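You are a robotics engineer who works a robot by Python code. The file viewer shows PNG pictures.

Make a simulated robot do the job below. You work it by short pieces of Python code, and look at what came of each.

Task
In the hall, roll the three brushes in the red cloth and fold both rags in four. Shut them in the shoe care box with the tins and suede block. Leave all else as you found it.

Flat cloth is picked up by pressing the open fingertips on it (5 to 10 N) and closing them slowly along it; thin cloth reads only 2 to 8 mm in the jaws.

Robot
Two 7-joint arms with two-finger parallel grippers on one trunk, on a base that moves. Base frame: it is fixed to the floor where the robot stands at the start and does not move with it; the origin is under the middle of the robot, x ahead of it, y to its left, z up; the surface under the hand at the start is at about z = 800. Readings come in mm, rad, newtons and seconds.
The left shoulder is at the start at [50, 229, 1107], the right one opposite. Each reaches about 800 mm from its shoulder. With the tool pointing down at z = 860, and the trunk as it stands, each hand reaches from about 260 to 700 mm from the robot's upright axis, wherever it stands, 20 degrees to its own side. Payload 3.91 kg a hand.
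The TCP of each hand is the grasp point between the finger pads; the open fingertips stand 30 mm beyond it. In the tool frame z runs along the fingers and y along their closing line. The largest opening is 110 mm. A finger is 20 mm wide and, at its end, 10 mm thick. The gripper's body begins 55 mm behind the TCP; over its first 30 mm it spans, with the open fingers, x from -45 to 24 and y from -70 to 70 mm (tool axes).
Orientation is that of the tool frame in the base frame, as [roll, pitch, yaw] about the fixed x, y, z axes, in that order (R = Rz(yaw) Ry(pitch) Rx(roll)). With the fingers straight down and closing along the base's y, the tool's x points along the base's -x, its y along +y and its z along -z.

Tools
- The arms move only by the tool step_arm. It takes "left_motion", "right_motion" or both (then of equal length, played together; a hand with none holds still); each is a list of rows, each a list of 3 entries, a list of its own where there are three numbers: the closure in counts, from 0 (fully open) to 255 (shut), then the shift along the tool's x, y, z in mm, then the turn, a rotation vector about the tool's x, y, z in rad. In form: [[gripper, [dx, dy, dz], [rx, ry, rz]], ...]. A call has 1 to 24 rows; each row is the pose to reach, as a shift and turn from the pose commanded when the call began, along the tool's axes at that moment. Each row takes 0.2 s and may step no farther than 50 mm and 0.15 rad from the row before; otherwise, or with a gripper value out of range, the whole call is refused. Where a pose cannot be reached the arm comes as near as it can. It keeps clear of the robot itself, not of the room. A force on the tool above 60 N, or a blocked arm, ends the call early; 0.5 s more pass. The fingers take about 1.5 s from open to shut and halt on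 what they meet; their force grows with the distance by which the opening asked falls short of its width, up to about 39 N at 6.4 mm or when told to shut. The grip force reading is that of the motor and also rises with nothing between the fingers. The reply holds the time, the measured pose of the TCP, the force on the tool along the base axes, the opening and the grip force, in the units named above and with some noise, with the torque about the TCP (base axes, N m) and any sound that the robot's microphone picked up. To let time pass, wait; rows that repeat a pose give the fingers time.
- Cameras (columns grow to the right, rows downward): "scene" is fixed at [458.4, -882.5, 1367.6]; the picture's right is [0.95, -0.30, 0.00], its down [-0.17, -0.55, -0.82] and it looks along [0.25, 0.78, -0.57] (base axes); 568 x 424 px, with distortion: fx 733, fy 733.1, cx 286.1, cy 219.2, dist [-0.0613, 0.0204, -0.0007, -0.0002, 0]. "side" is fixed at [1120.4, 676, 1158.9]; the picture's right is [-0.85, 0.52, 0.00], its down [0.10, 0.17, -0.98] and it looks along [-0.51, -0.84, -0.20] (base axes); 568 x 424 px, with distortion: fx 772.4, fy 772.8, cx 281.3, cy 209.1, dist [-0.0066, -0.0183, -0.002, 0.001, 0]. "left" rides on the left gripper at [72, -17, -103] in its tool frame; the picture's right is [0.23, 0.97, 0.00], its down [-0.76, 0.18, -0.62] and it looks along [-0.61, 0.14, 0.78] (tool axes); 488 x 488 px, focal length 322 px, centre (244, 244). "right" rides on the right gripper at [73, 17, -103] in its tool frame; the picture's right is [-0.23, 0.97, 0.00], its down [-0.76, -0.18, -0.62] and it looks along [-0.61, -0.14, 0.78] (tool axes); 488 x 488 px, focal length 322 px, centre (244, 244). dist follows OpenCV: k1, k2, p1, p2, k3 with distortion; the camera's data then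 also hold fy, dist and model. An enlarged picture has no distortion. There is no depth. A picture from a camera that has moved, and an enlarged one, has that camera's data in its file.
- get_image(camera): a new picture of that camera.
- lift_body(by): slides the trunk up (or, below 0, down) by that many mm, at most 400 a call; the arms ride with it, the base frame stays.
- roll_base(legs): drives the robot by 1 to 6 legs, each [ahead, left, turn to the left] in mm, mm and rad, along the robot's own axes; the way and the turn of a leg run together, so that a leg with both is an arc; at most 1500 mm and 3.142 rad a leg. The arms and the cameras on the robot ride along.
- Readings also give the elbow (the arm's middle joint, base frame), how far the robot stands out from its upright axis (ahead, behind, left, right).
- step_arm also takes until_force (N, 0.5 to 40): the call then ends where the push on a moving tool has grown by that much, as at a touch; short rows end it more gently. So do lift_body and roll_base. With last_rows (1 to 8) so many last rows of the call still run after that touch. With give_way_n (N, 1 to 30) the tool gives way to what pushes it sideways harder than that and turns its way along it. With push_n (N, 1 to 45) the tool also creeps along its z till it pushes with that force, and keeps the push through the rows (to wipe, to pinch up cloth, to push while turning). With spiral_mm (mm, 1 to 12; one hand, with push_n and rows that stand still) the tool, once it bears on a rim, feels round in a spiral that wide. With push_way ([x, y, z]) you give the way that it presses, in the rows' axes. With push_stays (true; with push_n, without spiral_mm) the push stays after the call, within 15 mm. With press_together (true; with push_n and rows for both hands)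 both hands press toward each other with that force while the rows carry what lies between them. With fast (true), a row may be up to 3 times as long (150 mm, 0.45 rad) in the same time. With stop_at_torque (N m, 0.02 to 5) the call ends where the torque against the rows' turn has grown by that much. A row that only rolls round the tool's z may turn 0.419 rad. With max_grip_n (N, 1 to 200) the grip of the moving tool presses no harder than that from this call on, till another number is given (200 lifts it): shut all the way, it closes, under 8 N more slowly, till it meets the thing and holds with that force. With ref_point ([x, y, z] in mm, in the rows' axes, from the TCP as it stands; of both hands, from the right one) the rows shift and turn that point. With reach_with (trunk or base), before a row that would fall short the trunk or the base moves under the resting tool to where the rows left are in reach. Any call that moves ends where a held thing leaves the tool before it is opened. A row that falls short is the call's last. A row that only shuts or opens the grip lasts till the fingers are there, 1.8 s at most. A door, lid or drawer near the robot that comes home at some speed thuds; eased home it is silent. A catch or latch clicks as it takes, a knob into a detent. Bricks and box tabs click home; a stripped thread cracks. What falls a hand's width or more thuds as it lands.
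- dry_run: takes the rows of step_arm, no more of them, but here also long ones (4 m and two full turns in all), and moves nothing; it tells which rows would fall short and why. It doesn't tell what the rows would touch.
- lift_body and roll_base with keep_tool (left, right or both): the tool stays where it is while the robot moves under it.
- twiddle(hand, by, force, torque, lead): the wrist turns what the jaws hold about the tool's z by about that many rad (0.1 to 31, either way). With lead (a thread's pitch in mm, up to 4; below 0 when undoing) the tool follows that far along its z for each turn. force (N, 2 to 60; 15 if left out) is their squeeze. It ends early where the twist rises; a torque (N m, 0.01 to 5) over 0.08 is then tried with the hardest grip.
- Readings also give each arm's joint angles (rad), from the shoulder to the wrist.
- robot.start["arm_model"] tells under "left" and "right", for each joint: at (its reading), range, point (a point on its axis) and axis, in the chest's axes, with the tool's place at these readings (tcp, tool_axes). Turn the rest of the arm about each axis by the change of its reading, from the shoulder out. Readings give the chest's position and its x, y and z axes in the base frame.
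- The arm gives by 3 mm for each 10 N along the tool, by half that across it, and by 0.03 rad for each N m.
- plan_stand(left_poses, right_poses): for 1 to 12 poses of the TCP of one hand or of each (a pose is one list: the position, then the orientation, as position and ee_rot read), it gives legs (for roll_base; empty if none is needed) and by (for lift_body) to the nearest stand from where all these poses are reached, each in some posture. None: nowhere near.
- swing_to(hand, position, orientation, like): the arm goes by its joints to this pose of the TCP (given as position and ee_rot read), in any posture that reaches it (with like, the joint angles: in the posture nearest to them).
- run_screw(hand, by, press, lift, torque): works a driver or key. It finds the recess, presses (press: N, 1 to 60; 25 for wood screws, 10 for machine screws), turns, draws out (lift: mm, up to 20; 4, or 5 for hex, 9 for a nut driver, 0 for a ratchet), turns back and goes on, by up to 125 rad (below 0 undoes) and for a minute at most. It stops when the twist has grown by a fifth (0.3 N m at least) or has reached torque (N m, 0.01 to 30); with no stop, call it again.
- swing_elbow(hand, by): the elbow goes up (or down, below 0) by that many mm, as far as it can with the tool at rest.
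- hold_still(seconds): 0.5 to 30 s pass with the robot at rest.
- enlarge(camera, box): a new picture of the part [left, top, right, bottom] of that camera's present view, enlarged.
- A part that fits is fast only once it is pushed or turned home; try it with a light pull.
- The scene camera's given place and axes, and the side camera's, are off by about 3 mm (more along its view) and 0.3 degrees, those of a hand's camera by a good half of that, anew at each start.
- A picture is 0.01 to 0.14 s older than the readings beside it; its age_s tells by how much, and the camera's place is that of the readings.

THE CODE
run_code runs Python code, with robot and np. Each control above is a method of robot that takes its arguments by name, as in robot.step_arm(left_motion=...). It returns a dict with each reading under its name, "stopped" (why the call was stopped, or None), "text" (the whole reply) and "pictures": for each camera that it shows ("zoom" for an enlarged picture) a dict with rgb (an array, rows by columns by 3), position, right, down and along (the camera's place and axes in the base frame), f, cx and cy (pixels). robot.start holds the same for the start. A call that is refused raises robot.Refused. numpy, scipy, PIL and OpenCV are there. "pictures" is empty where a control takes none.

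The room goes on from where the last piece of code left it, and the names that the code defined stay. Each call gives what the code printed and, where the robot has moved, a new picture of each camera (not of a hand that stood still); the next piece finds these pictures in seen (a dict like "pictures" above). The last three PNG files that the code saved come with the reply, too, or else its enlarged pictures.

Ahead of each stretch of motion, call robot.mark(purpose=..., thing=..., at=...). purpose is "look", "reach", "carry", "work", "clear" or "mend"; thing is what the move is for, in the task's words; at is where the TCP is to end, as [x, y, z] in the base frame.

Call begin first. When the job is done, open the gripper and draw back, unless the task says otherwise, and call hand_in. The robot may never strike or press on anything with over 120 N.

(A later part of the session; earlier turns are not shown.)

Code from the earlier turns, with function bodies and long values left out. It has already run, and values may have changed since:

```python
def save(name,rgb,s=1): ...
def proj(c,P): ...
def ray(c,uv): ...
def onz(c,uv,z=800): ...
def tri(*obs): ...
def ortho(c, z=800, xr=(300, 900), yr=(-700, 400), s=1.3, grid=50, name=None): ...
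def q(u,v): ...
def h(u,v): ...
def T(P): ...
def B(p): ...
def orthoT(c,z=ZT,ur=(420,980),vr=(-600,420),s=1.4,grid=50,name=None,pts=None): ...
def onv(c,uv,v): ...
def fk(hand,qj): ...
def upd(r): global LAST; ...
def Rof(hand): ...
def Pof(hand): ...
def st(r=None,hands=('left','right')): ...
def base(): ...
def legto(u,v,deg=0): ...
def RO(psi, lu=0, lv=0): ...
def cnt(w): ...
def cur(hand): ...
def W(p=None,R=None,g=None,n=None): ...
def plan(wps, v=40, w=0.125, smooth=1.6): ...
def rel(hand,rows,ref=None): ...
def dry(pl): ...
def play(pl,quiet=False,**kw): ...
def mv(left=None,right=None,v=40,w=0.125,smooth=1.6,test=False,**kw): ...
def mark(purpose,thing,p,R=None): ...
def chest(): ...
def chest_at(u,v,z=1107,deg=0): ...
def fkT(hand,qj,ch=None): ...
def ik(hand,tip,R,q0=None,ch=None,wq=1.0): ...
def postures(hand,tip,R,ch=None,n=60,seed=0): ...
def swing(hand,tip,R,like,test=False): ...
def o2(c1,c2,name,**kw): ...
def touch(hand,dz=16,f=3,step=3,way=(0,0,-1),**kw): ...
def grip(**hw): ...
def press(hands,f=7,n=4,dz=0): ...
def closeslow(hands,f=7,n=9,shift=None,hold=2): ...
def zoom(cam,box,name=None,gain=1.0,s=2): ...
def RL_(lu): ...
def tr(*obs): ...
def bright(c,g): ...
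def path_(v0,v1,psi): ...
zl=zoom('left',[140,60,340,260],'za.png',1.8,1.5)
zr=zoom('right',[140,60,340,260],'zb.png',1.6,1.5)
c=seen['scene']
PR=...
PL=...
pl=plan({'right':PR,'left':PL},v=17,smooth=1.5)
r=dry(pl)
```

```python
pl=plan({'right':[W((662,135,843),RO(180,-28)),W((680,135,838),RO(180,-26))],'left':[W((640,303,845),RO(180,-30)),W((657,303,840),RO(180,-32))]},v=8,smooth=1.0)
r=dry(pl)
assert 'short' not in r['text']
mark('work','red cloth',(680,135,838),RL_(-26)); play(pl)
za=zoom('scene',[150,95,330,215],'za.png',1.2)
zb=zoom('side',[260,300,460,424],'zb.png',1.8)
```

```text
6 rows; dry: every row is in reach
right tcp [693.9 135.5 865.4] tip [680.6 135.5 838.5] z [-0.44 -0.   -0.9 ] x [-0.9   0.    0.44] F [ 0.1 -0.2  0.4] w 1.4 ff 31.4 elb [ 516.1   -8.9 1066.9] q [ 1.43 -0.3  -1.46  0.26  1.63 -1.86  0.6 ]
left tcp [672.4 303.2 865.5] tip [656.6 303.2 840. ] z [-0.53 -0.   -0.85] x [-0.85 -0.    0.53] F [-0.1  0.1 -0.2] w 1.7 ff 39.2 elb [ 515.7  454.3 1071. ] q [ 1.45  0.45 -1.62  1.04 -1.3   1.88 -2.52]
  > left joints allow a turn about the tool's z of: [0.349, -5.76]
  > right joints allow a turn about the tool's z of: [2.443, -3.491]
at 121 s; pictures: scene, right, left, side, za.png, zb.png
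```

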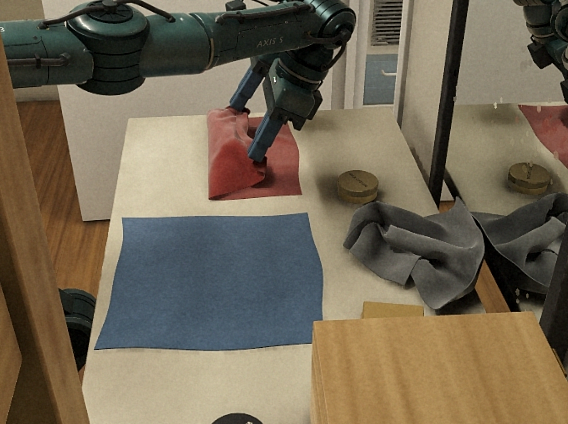

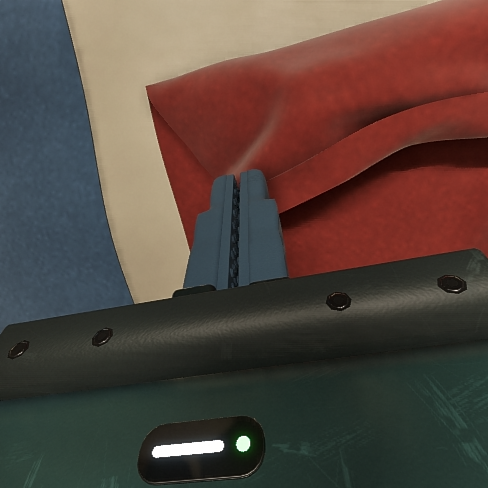

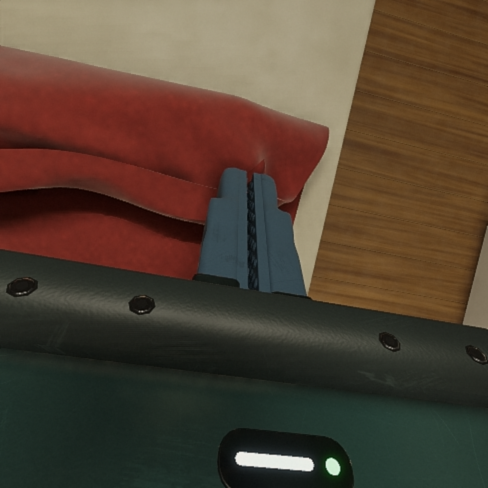

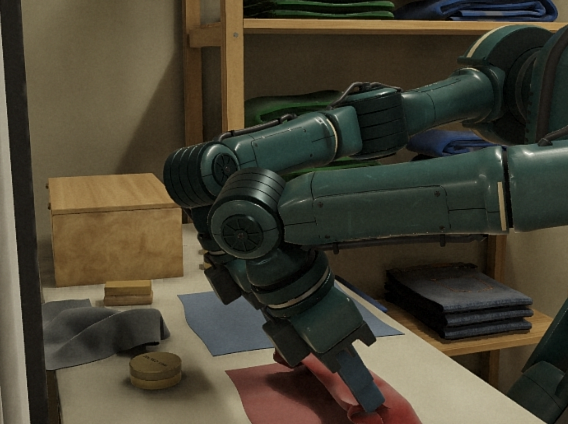

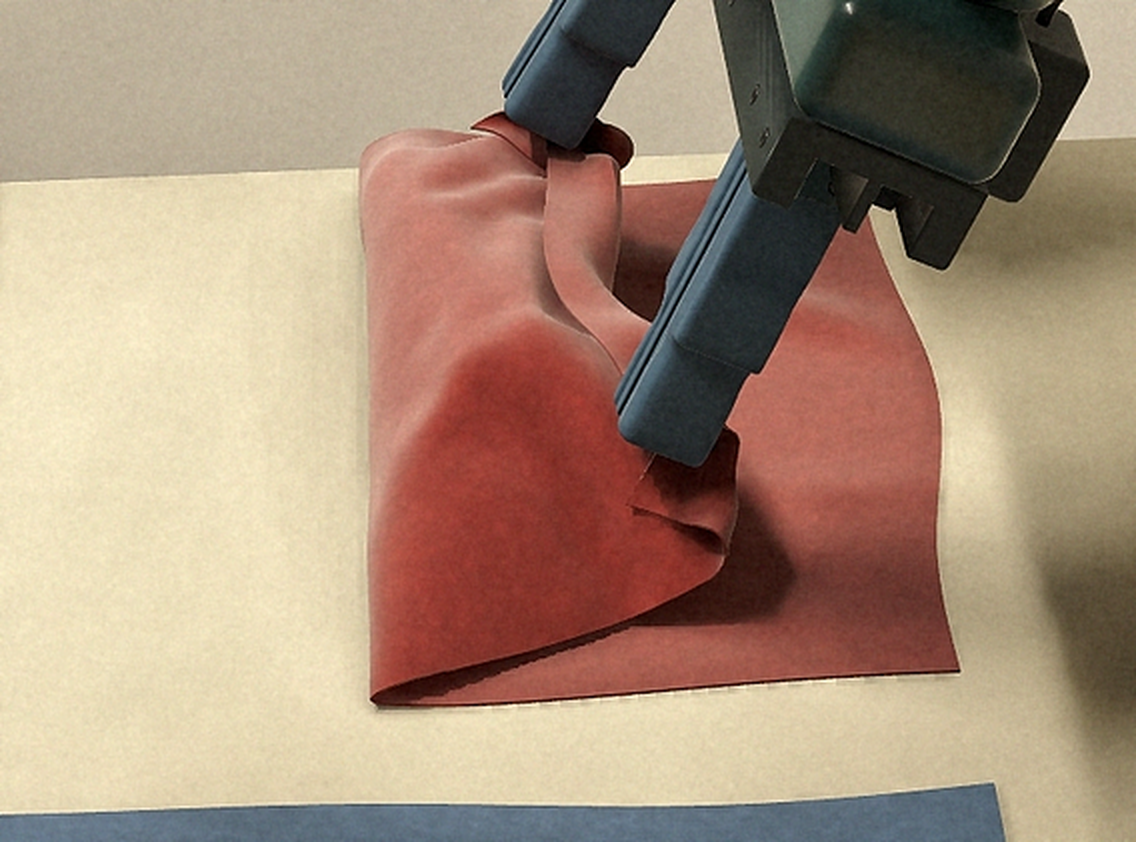

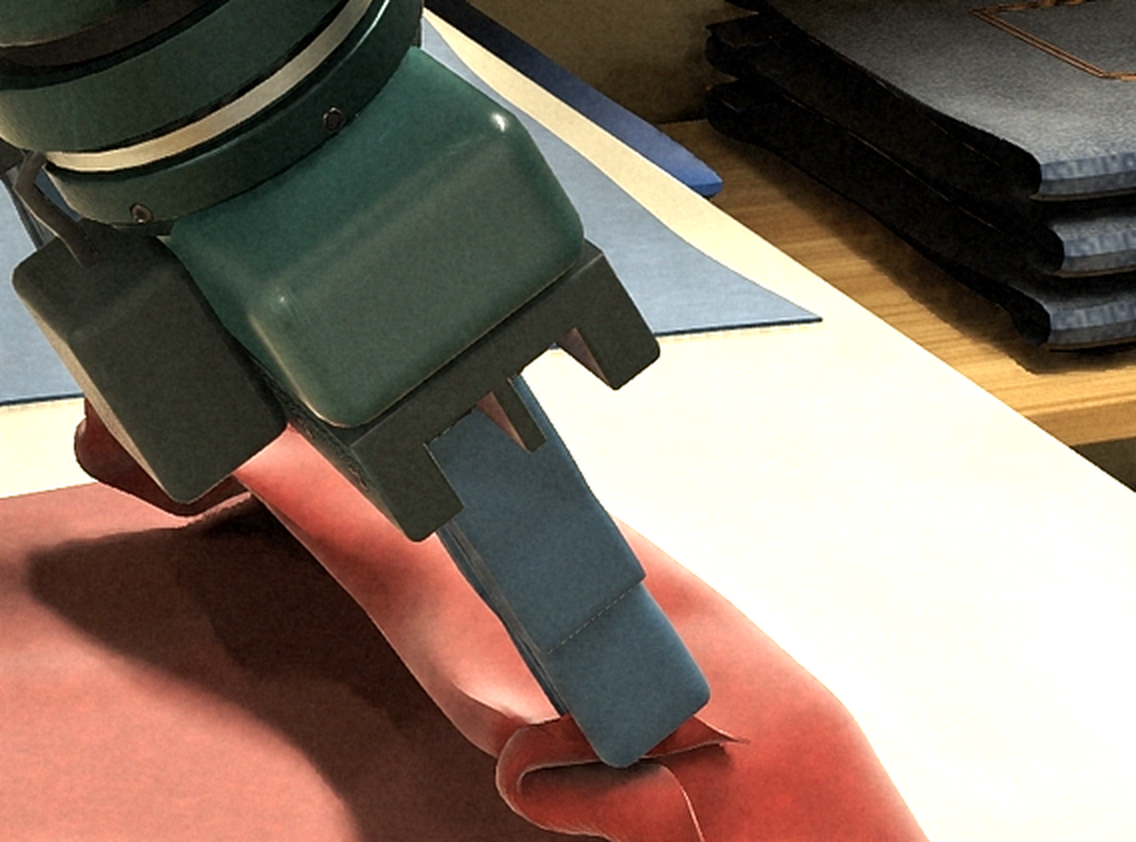

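```python
pl=plan({'right':[W((683,134,846),RO(135,-14,30)),W((686,134,851),RO(90,-4,46)),W((689,135,852),RO(45,0,55))],
         'left':[W((661,304,847),RO(-135,-16,-30)),W((666,304,851),RO(-90,-4,-46)),W((671,303,852),RO(-45,0,-55))]},v=16,w=0.14,smooth=1.2)
r=dry(pl)
for hd in pl:
    qj=None
    for i in range(0,len(pl[hd]),3):
        p,R,g=pl[hd][i]; qj,e,el=ik(hd,p,R,qj); print(hd,p.round(),R[:,0].round(2),R[:,2].round(2),qj.round(2),round(e,1),el.round())
```

```text
19 rows; dry: every row is in reach
right [681. 135. 839.] [-0.9   0.04  0.44] [-0.44  0.04 -0.9 ] [ 1.41 -0.23 -1.43  0.4   1.65 -1.84  0.71] 0.0 [ 524.  -32. 1063.]
right [682. 135. 843.] [-0.83  0.33  0.46] [-0.37  0.3  -0.88] [ 1.33  0.07 -1.31  0.86  1.73 -1.65  1.19] 0.0 [ 532. -123. 1037.]
right [683. 134. 846.] [-0.64  0.56  0.53] [-0.24  0.51 -0.83] [ 1.23  0.27 -1.24  1.16  1.73 -1.42  1.59] 0.0 [ 518. -185. 1012.]
right [685. 134. 849.] [-0.31  0.69  0.66] [-0.17  0.64 -0.75] [ 1.16  0.36 -1.19  1.28  1.76 -1.28  1.95] 0.0 [ 504. -213.  995.]
right [686. 134. 851.] [0.07 0.69 0.72] [-0.07  0.73 -0.68] [ 1.1   0.44 -1.17  1.4   1.75 -1.12  2.33] 0.0 [ 489. -238.  982.]
right [688. 135. 852.] [0.45 0.57 0.69] [-0.04  0.78 -0.62] [ 1.06  0.47 -1.16  1.41  1.81 -1.05  2.67] 0.0 [ 481. -246.  974.]
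right [689. 135. 852.] [0.71 0.41 0.58] [-0.    0.82 -0.57] [ 1.03  0.5  -1.16  1.45  1.83 -0.97  2.97] 0.0 [ 474. -255.  969.]
left [657. 303. 840.] [-0.85 -0.04  0.52] [-0.52 -0.04 -0.85] [ 1.44  0.47 -1.61  1.05 -1.28  1.87 -2.48] 0.0 [ 513.  460. 1070.]
left [659. 304. 844.] [-0.8  -0.31  0.51] [-0.43 -0.3  -0.85] [ 1.41  0.64 -1.53  1.18 -1.17  1.69 -2.19] 0.0 [ 487.  506. 1065.]
left [661. 304. 847.] [-0.63 -0.55  0.55] [-0.27 -0.51 -0.82] [ 1.35  0.81 -1.48  1.34 -1.09  1.47 -1.9 ] 0.0 [ 453.  548. 1060.]
left [664. 304. 849.] [-0.3  -0.68  0.66] [-0.18 -0.64 -0.75] [ 1.31  0.9  -1.47  1.39 -0.98  1.33 -1.61] 0.0 [ 432.  567. 1055.]
left [666. 304. 851.] [ 0.07 -0.69  0.72] [-0.07 -0.73 -0.68] [ 1.28  0.98 -1.48  1.46 -0.89  1.17 -1.29] 0.0 [ 411.  584. 1054.]
left [669. 303. 852.] [ 0.45 -0.57  0.69] [-0.04 -0.78 -0.62] [ 1.27  1.   -1.5   1.44 -0.78  1.13 -0.99] 0.0 [ 407.  587. 1053.]
left [671. 303. 852.] [ 0.71 -0.41  0.58] [-0.   -0.82 -0.57] [ 1.26  1.02 -1.53  1.46 -0.71  1.07 -0.74] 0.0 [ 400.  591. 1053.]
at 121 s; pictures: scene, side
```

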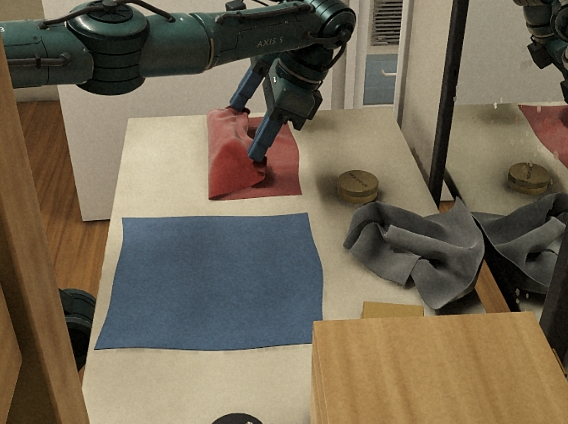

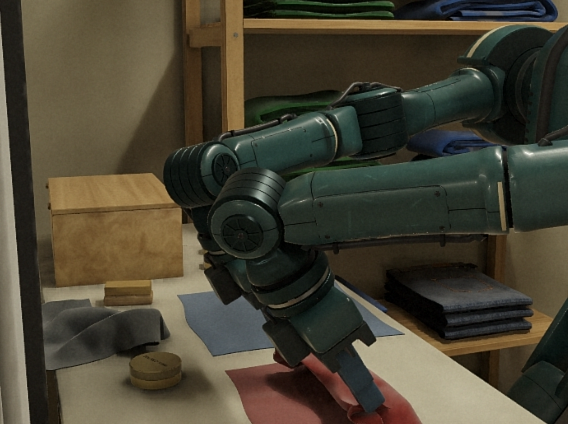

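```python
mark('work','red cloth',(689,135,852),RO(45,0,55))
plA={hd:rows[:13] for hd,rows in pl.items()}; plB={hd:rows[13:] for hd,rows in pl.items()}
play(plA)
za=zoom('right',[60,0,440,300],'za.png',1.6,2.2)
zb=zoom('left',[60,0,440,300],'zb.png',1.8,2.2)
```

```text
right tcp [687.8 113.  871.8] tip [685.7 135.1 851.6] z [-0.07  0.74 -0.67] x [0.07 0.68 0.73] F [0.  3.8 0.3] w 1.4 ff 30.9 elb [ 489.6 -240.5  986. ] q [ 1.11  0.45 -1.2   1.4   1.79 -1.09  2.32]
left tcp [669.1 323.9 871.6] tip [666.8 301.9 851.3] z [-0.08 -0.73 -0.68] x [ 0.07 -0.68  0.73] F [ 0.9 -4.4 -0.2] w 1.7 ff 39.5 elb [ 412.9  582.8 1054.1] q [ 1.28  0.98 -1.48  1.45 -0.88  1.18 -1.3 ]
  > left joints allow a turn about the tool's z of: [1.745, -4.712]
  > right joints allow a turn about the tool's z of: [0.698, -5.236]
at 125 s; pictures: scene, right, left, side, za.png, zb.png
```

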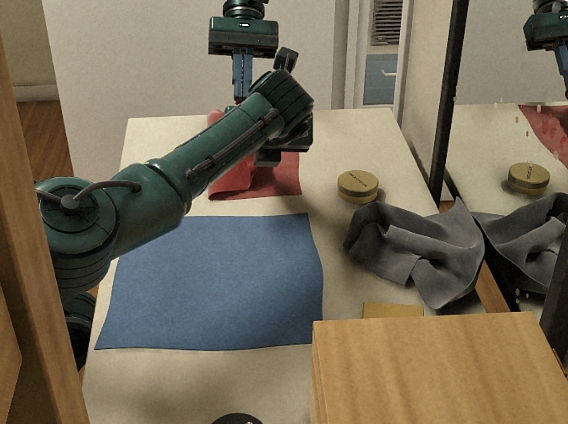

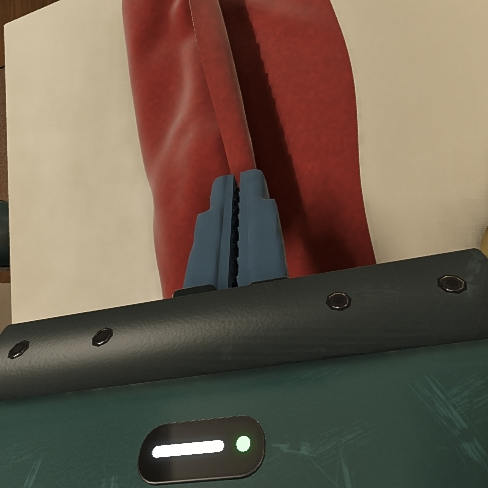

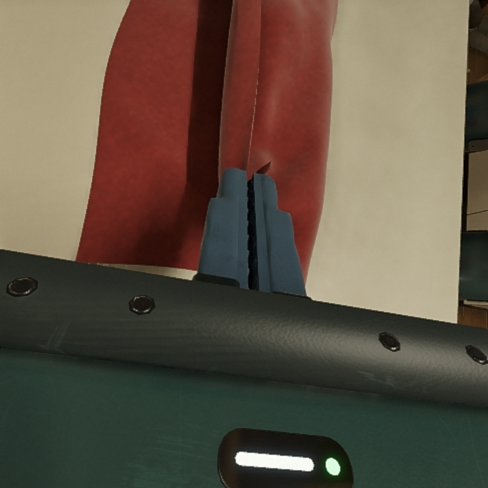

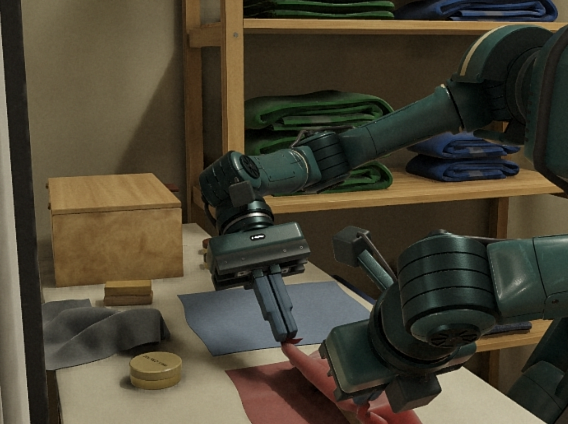

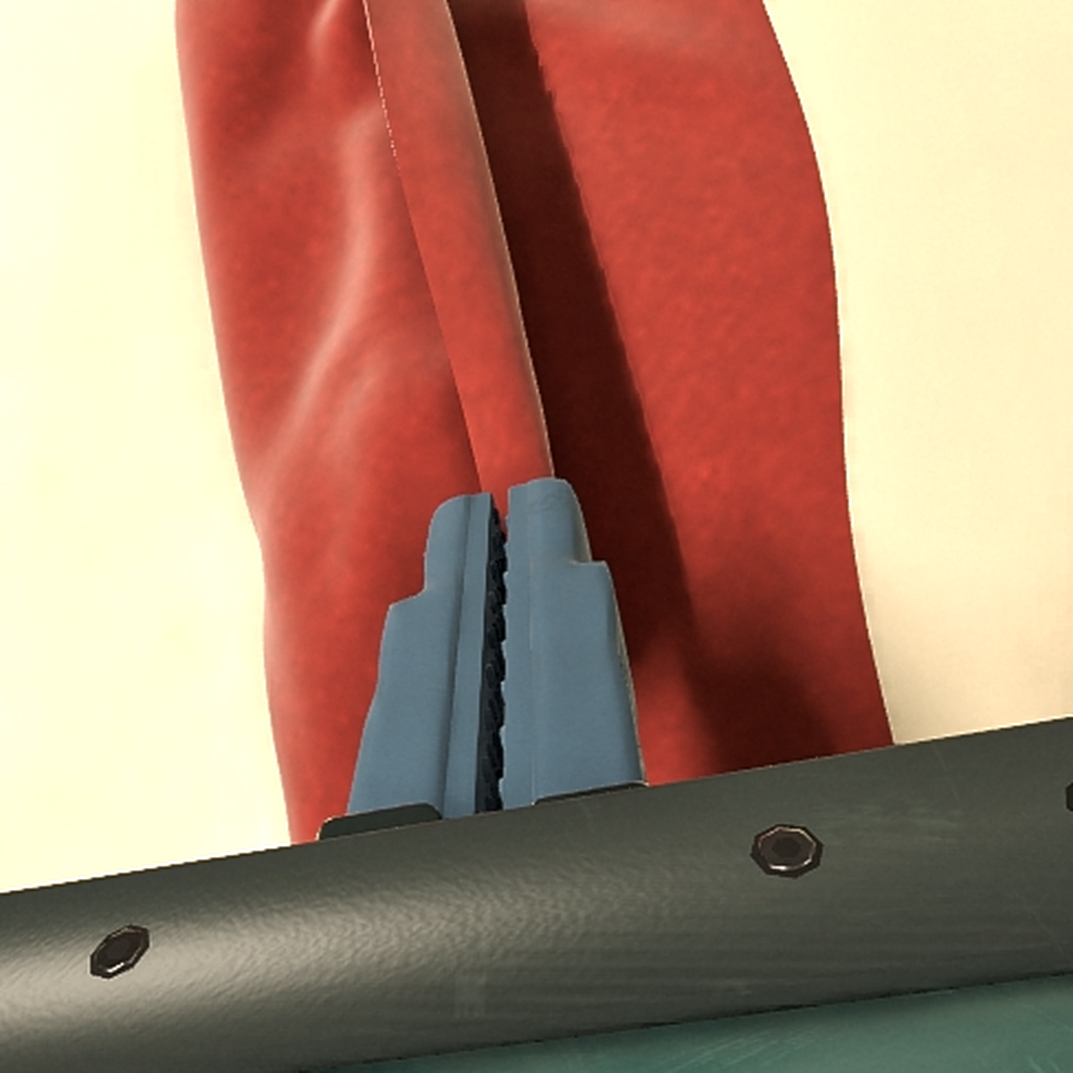

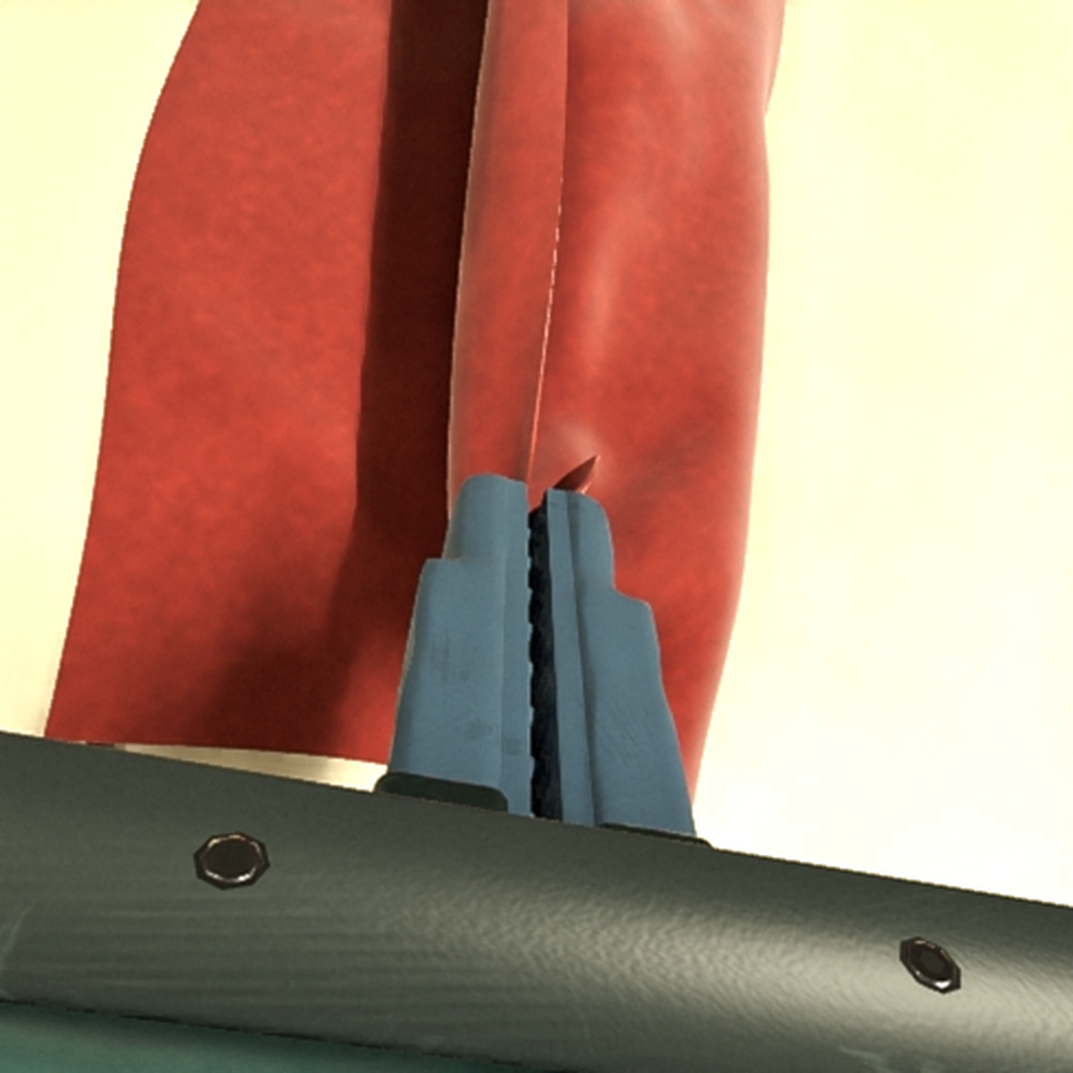

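```python
pl=plan({'right':[W((690,138,852),RO(45,0,55))],'left':[W((673,299,852),RO(-45,0,-55))]},v=16,w=0.14,smooth=1.0)
play(pl)
za=zoom('right',[20,0,440,300],'za.png',1.6,2.2)
zb=zoom('left',[60,0,480,300],'zb.png',1.8,2.2)
zc=zoom('side',[240,300,440,424],'zc.png',1.8)
```

```text
right tcp [690.2 112.3 868.4] tip [690.3 136.6 850.8] z [ 0.    0.81 -0.59] x [0.71 0.41 0.57] F [-0.1 -0.1 -0.1] w 1.4 ff 31.0 elb [ 478.7 -255.1  977. ] q [ 1.07  0.51 -1.21  1.44  1.85 -0.94  2.97]
left tcp [673.  325.3 868.6] tip [672.9 300.9 851.2] z [-0.   -0.81 -0.58] x [ 0.71 -0.41  0.57] F [ 0.7 -0.6 -0.4] w 1.7 ff 38.9 elb [ 402.4  588.6 1051. ] q [ 1.25  1.01 -1.52  1.45 -0.72  1.08 -0.72]
  > left joints allow a turn about the tool's z of: [2.443, -4.189]
  > right joints allow a turn about the tool's z of: [0.0, -5.934]
at 127 s; pictures: scene, right, left, side, za.png, zb.png, zc.png
```

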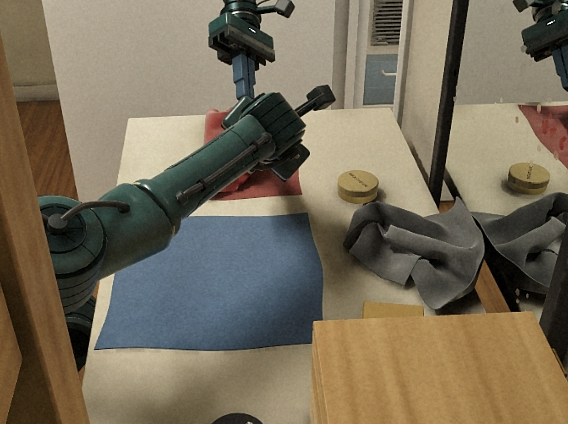

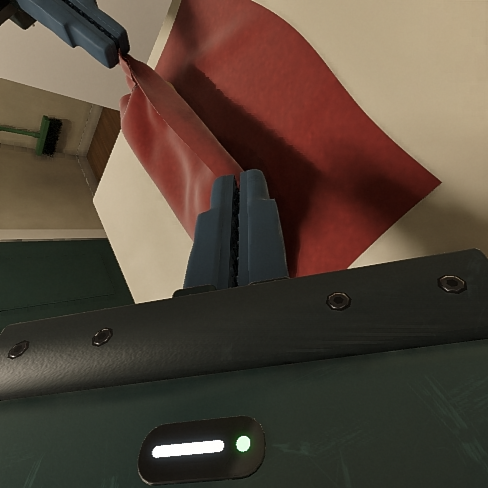

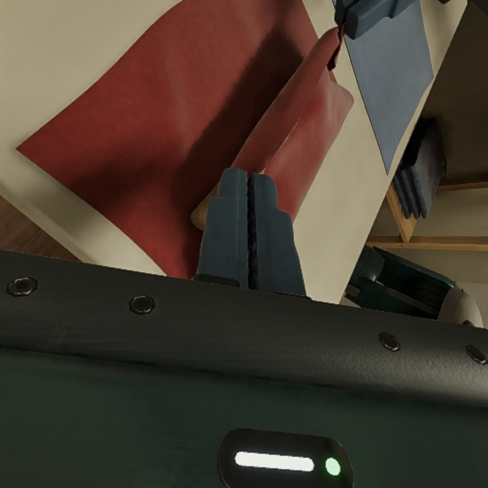

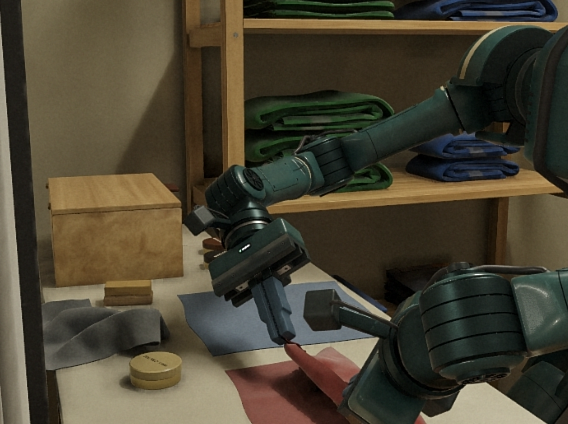

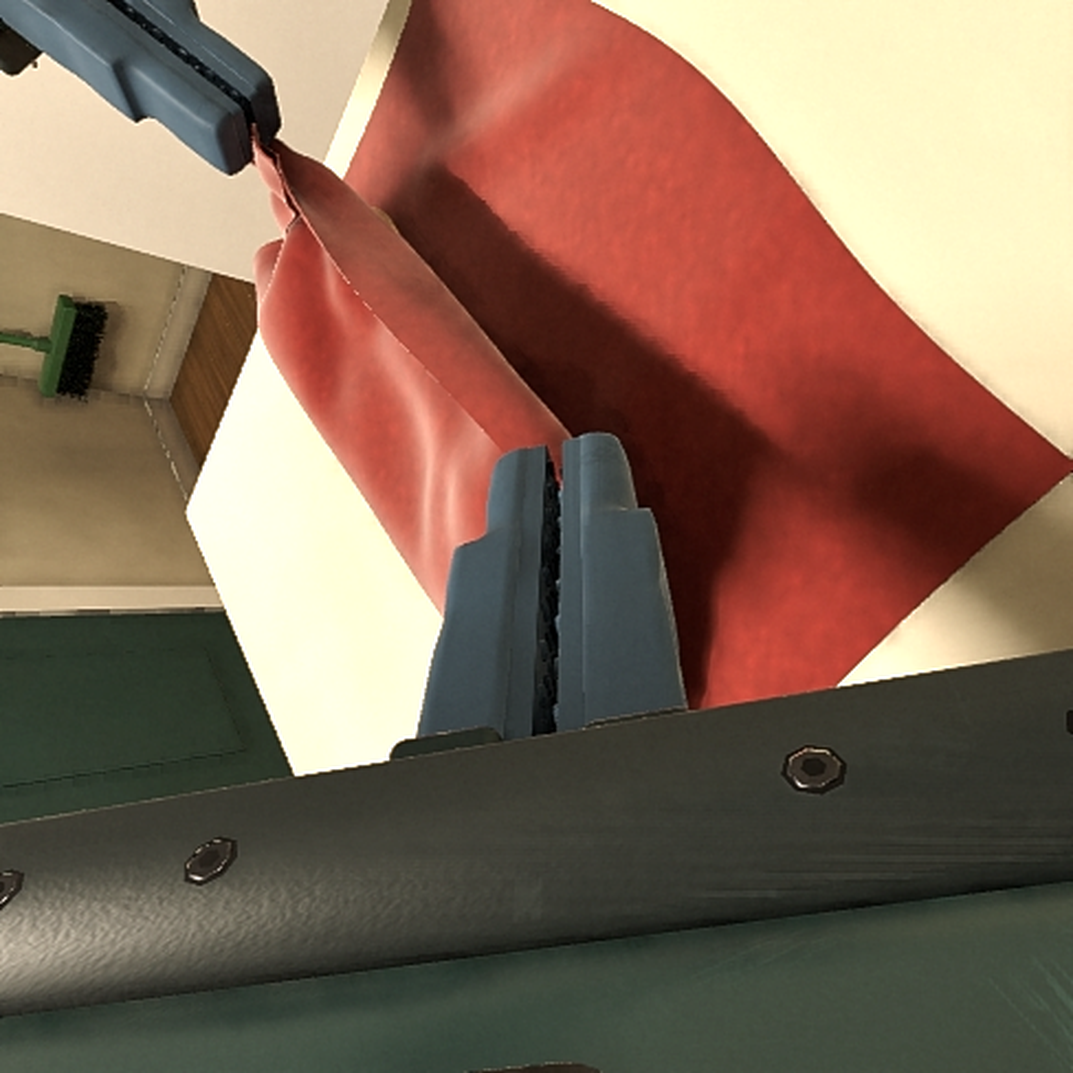

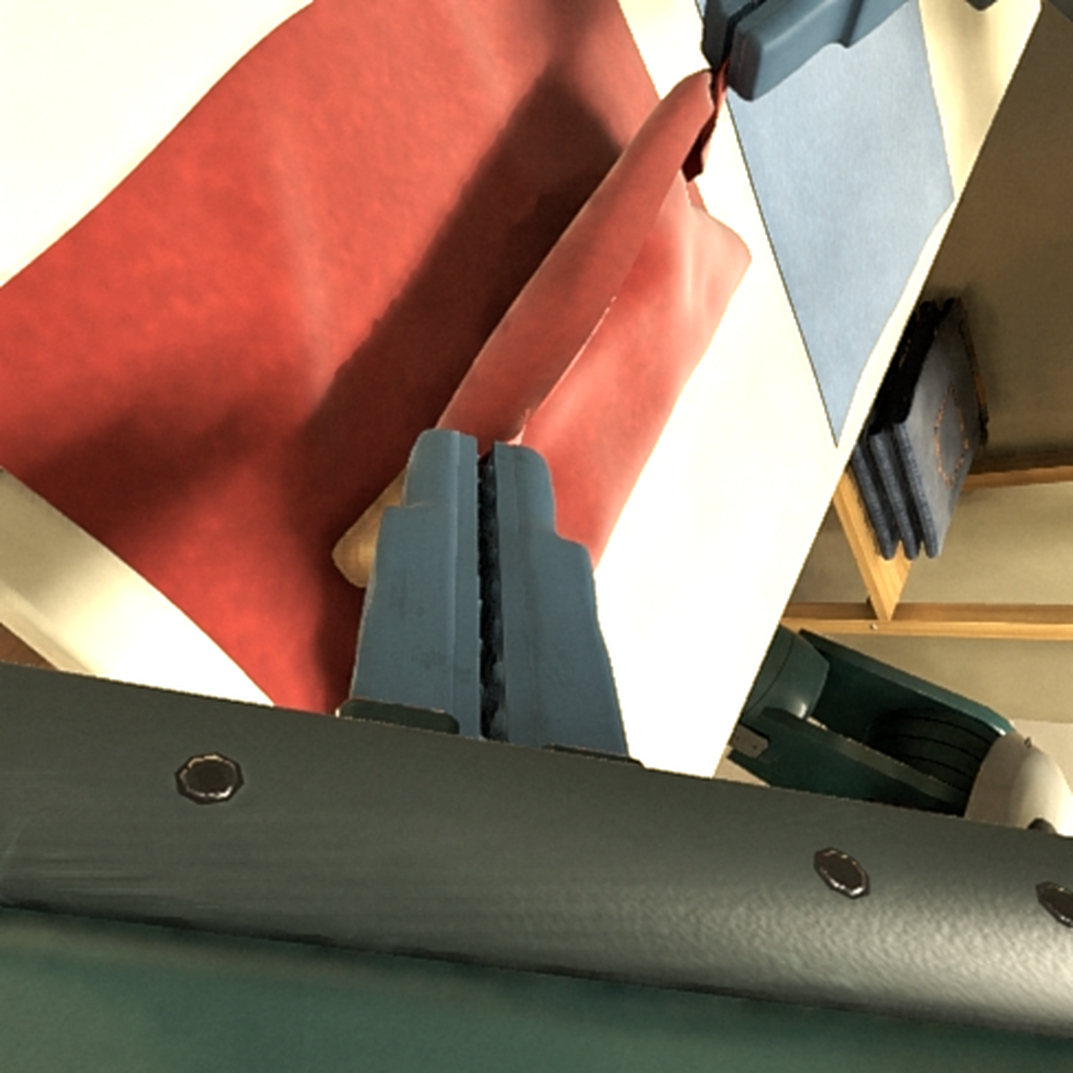

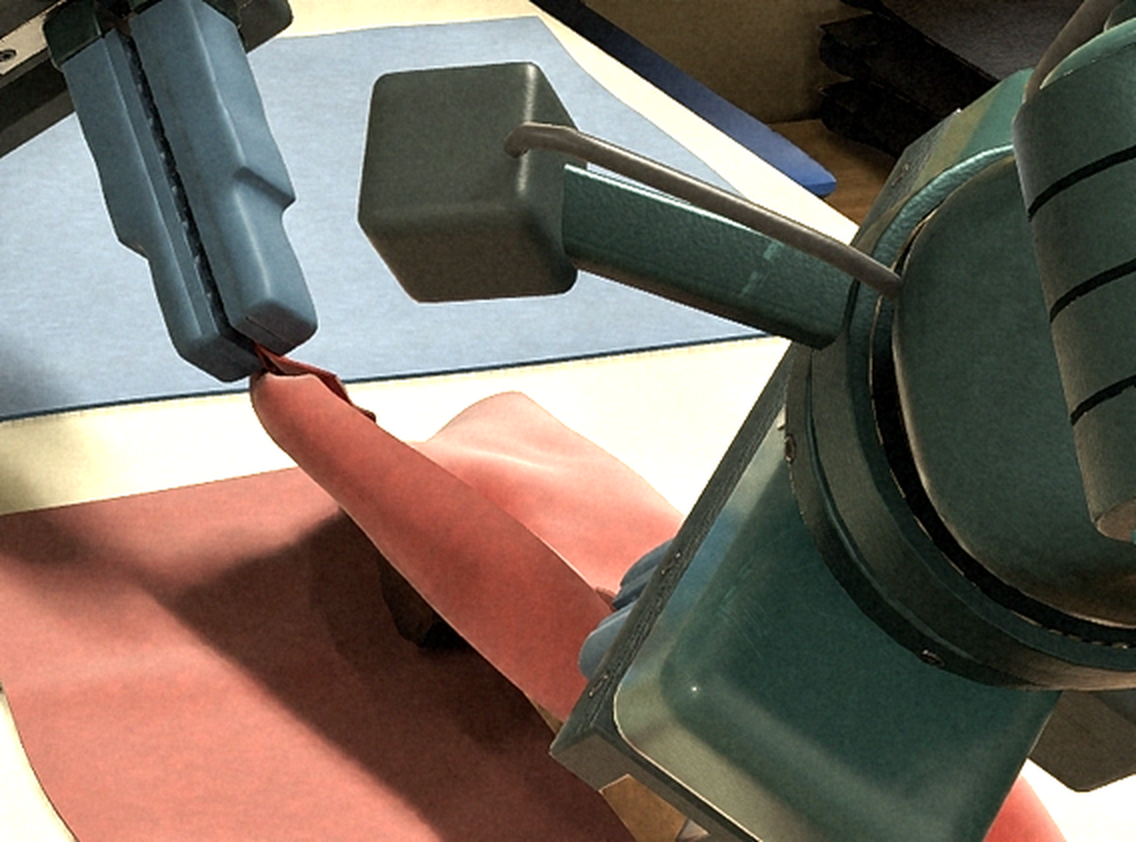

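```python
print('C end?',[T(onz(zb,((345+.5)/2.2-.5,(560+.5)/2.2-.5),z_)) for z_ in (808,820)])
print('far corners',T(onz(seen['right'],(441,183),802)),T(onz(seen['left'],(17,148),802)))
pl=plan({'right':[W((692,135,838),RO(47,0,50)),W((688,135,822),RO(50,0,46))],'left':[W((676,302,838),RO(-47,0,-50)),W((672,302,822),RO(-50,0,-46))]},v=9,smooth=1.0)
mark('work','red cloth',(688,135,822),RO(50,0,46)); play(pl)
za=zoom('right',[20,0,460,300],'za.png',1.6,2.2)
zb=zoom('left',[0,0,440,300],'zb.png',1.8,2.2)
zc=zoom('side',[240,300,440,424],'zc.png',1.8)
```

```text
C end? [array([662.2, 307.7, 808. ]), array([667.9, 313.9, 820. ])]
far corners [742.  90. 802.] [740.7 344.7 802. ]
right tcp [688.6 113.7 842.1] tip [688.6 135.4 821.5] z [-0.    0.73 -0.69] x [0.64 0.53 0.56] F [0.2 1.7 0.1] w 1.4 ff 30.6 elb [ 485.7 -245.5  981.9] q [ 1.1   0.47 -1.28  1.42  1.74 -0.97  2.97]
left tcp [672.8 323.2 843.2] tip [672.9 301.7 822.3] z [ 0.   -0.72 -0.7 ] x [ 0.64 -0.53  0.55] F [ 0.9 -2.4  0. ] w 1.7 ff 39.1 elb [ 409.2  584.9 1052.9] q [ 1.28  0.99 -1.57  1.48 -0.89  1.03 -0.7 ]
  > left joints allow a turn about the tool's z of: [2.443, -4.189]
  > right joints allow a turn about the tool's z of: [0.0, -5.934]
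at 128 s; pictures: scene, right, left, side, za.png, zb.png, zc.png
```

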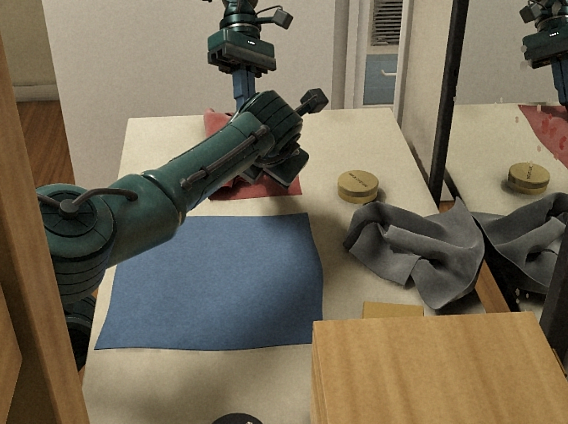

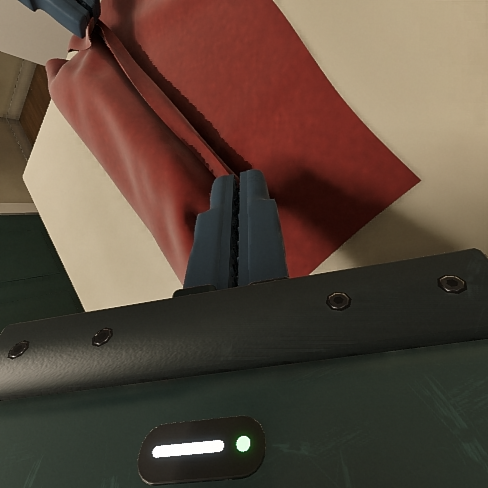

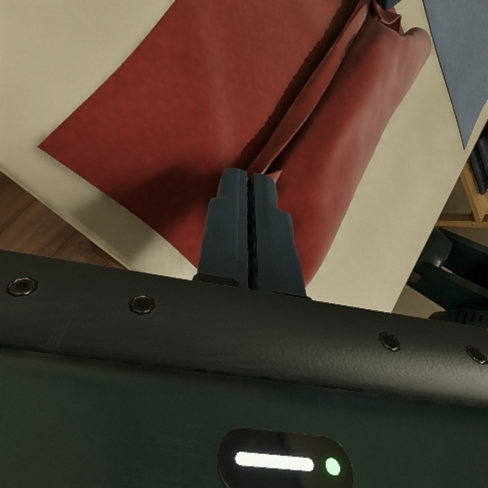

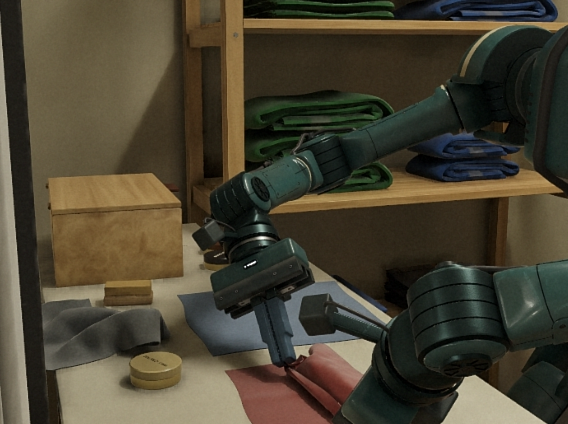

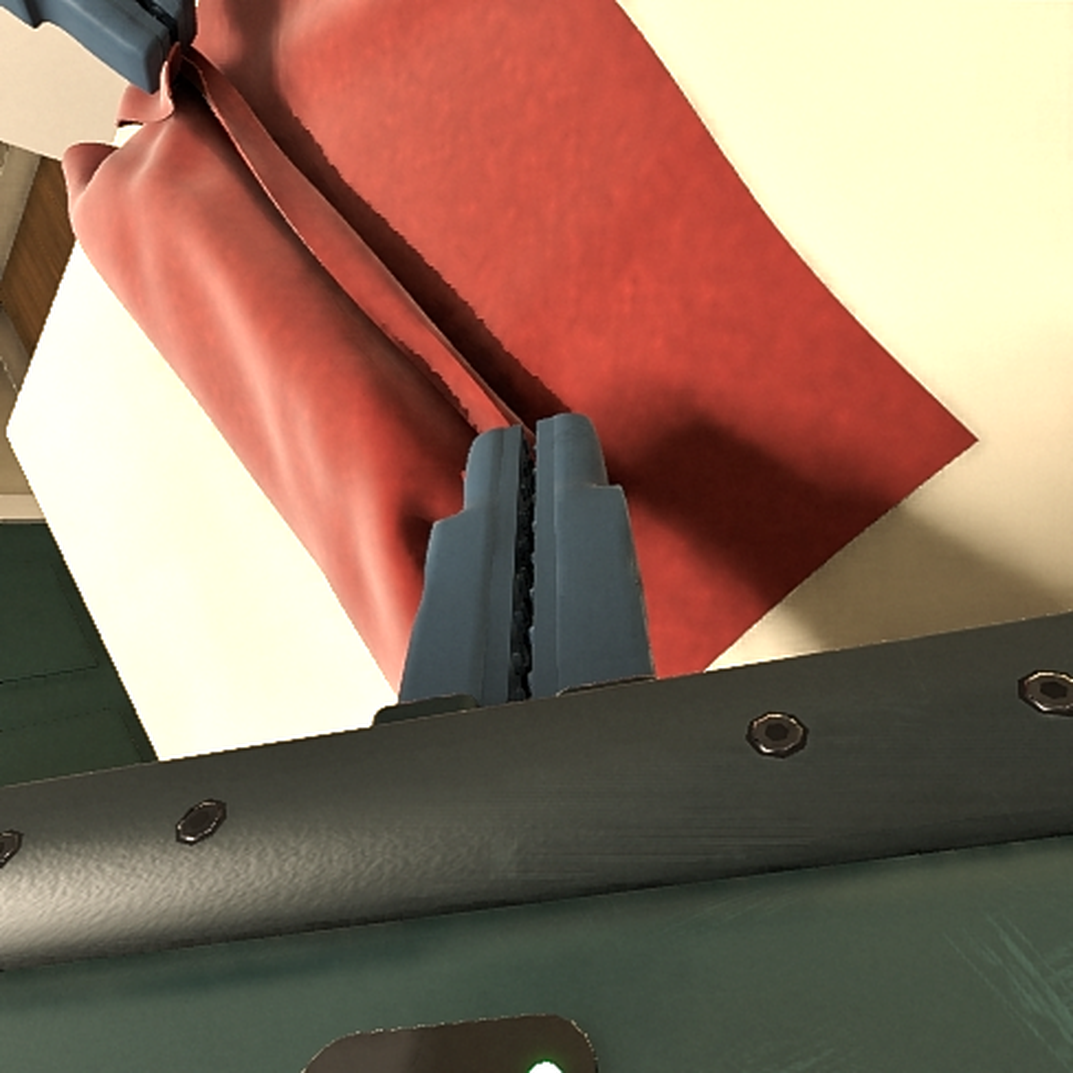

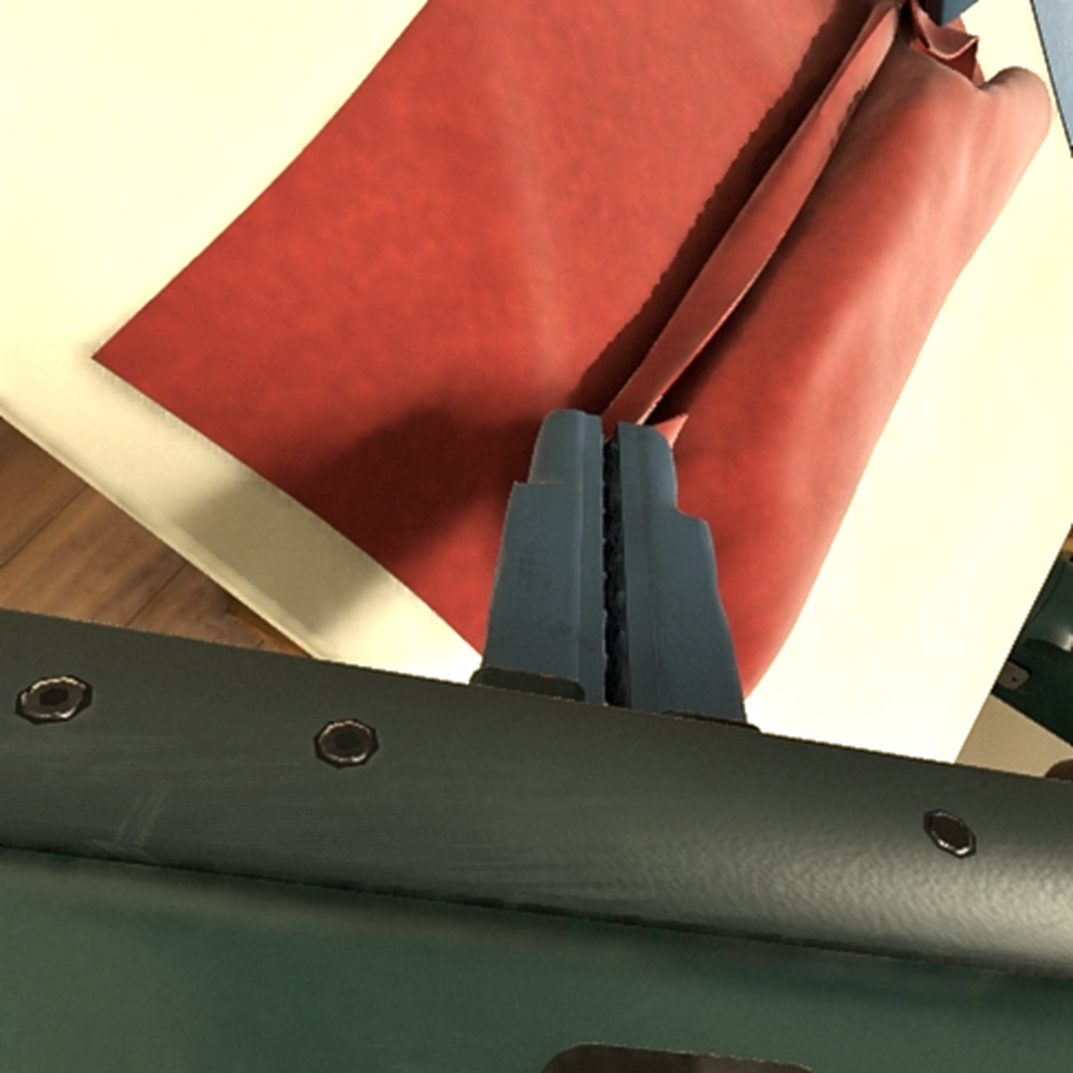

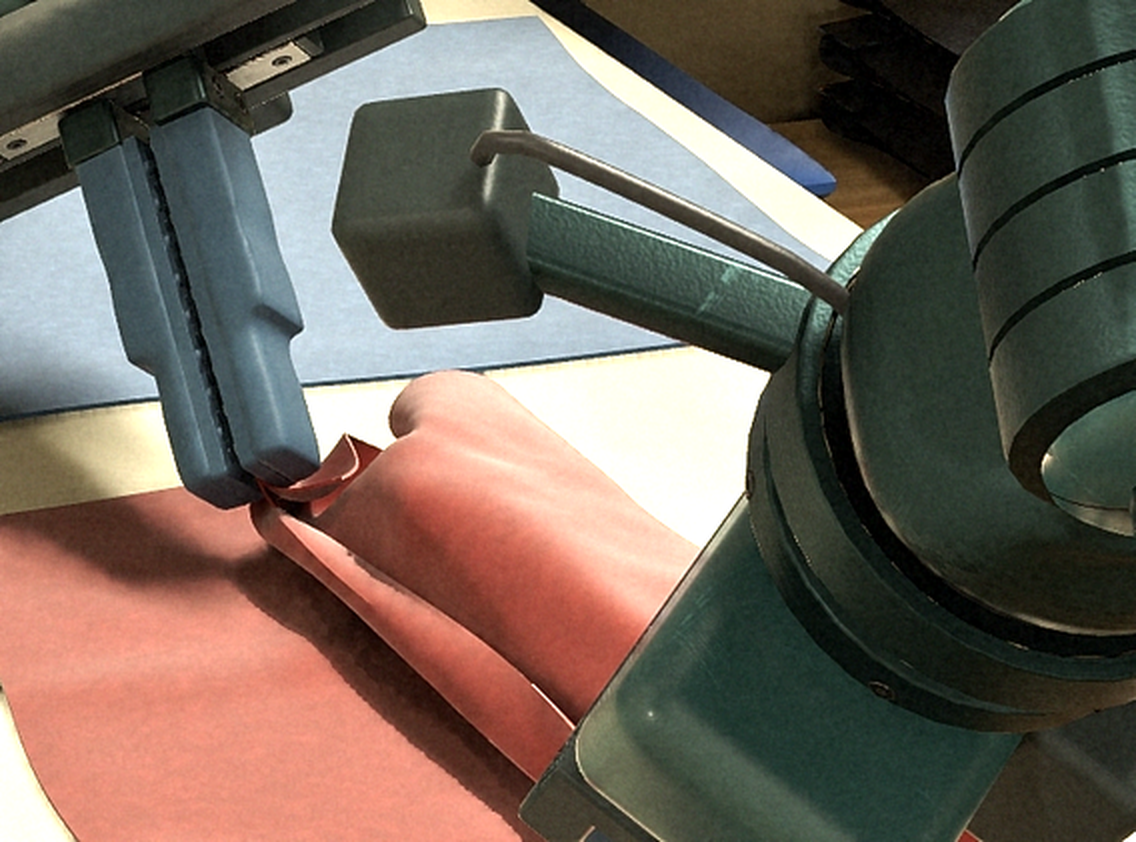

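```python
pl=plan({'right':[W((680,136,818.5),RO(50,0,44)),W((668,136,818),RO(50,0,43))],'left':[W((665,301,819),RO(-50,0,-44)),W((654,301,818.5),RO(-50,0,-43))]},v=6,smooth=1.0)
mark('work','red cloth',(668,136,818),RO(50,0,43)); play(pl,until_force=6)
za=zoom('right',[20,0,460,300],'za.png',1.6,2.2)
zb=zoom('left',[0,0,440,300],'zb.png',1.8,2.2)
zc=zoom('side',[240,300,440,424],'zc.png',1.8)
```

```text
right tcp [667.7 115.1 841.1] tip [667.7 135.5 819.1] z [ 0.    0.68 -0.73] x [0.64 0.56 0.52] F [ 0.3  2.2 -0.2] w 1.4 ff 30.5 elb [ 506.1 -255.3 1058.9] q [ 1.41  0.51 -1.75  1.53  1.98 -0.71  3.01]
left tcp [653.5 321.2 840.8] tip [653.6 300.6 819. ] z [ 0.   -0.69 -0.73] x [ 0.64 -0.56  0.53] F [ 1.1 -2.5  0.4] w 1.7 ff 39.1 elb [ 399.8  592.  1059. ] q [ 1.3   1.03 -1.6   1.59 -0.96  0.99 -0.62]
  > left joints allow a turn about the tool's z of: [2.443, -4.014]
  > right joints allow a turn about the tool's z of: [0.0, -6.109]
at 130 s; pictures: scene, right, left, side, za.png, zb.png, zc.png
```

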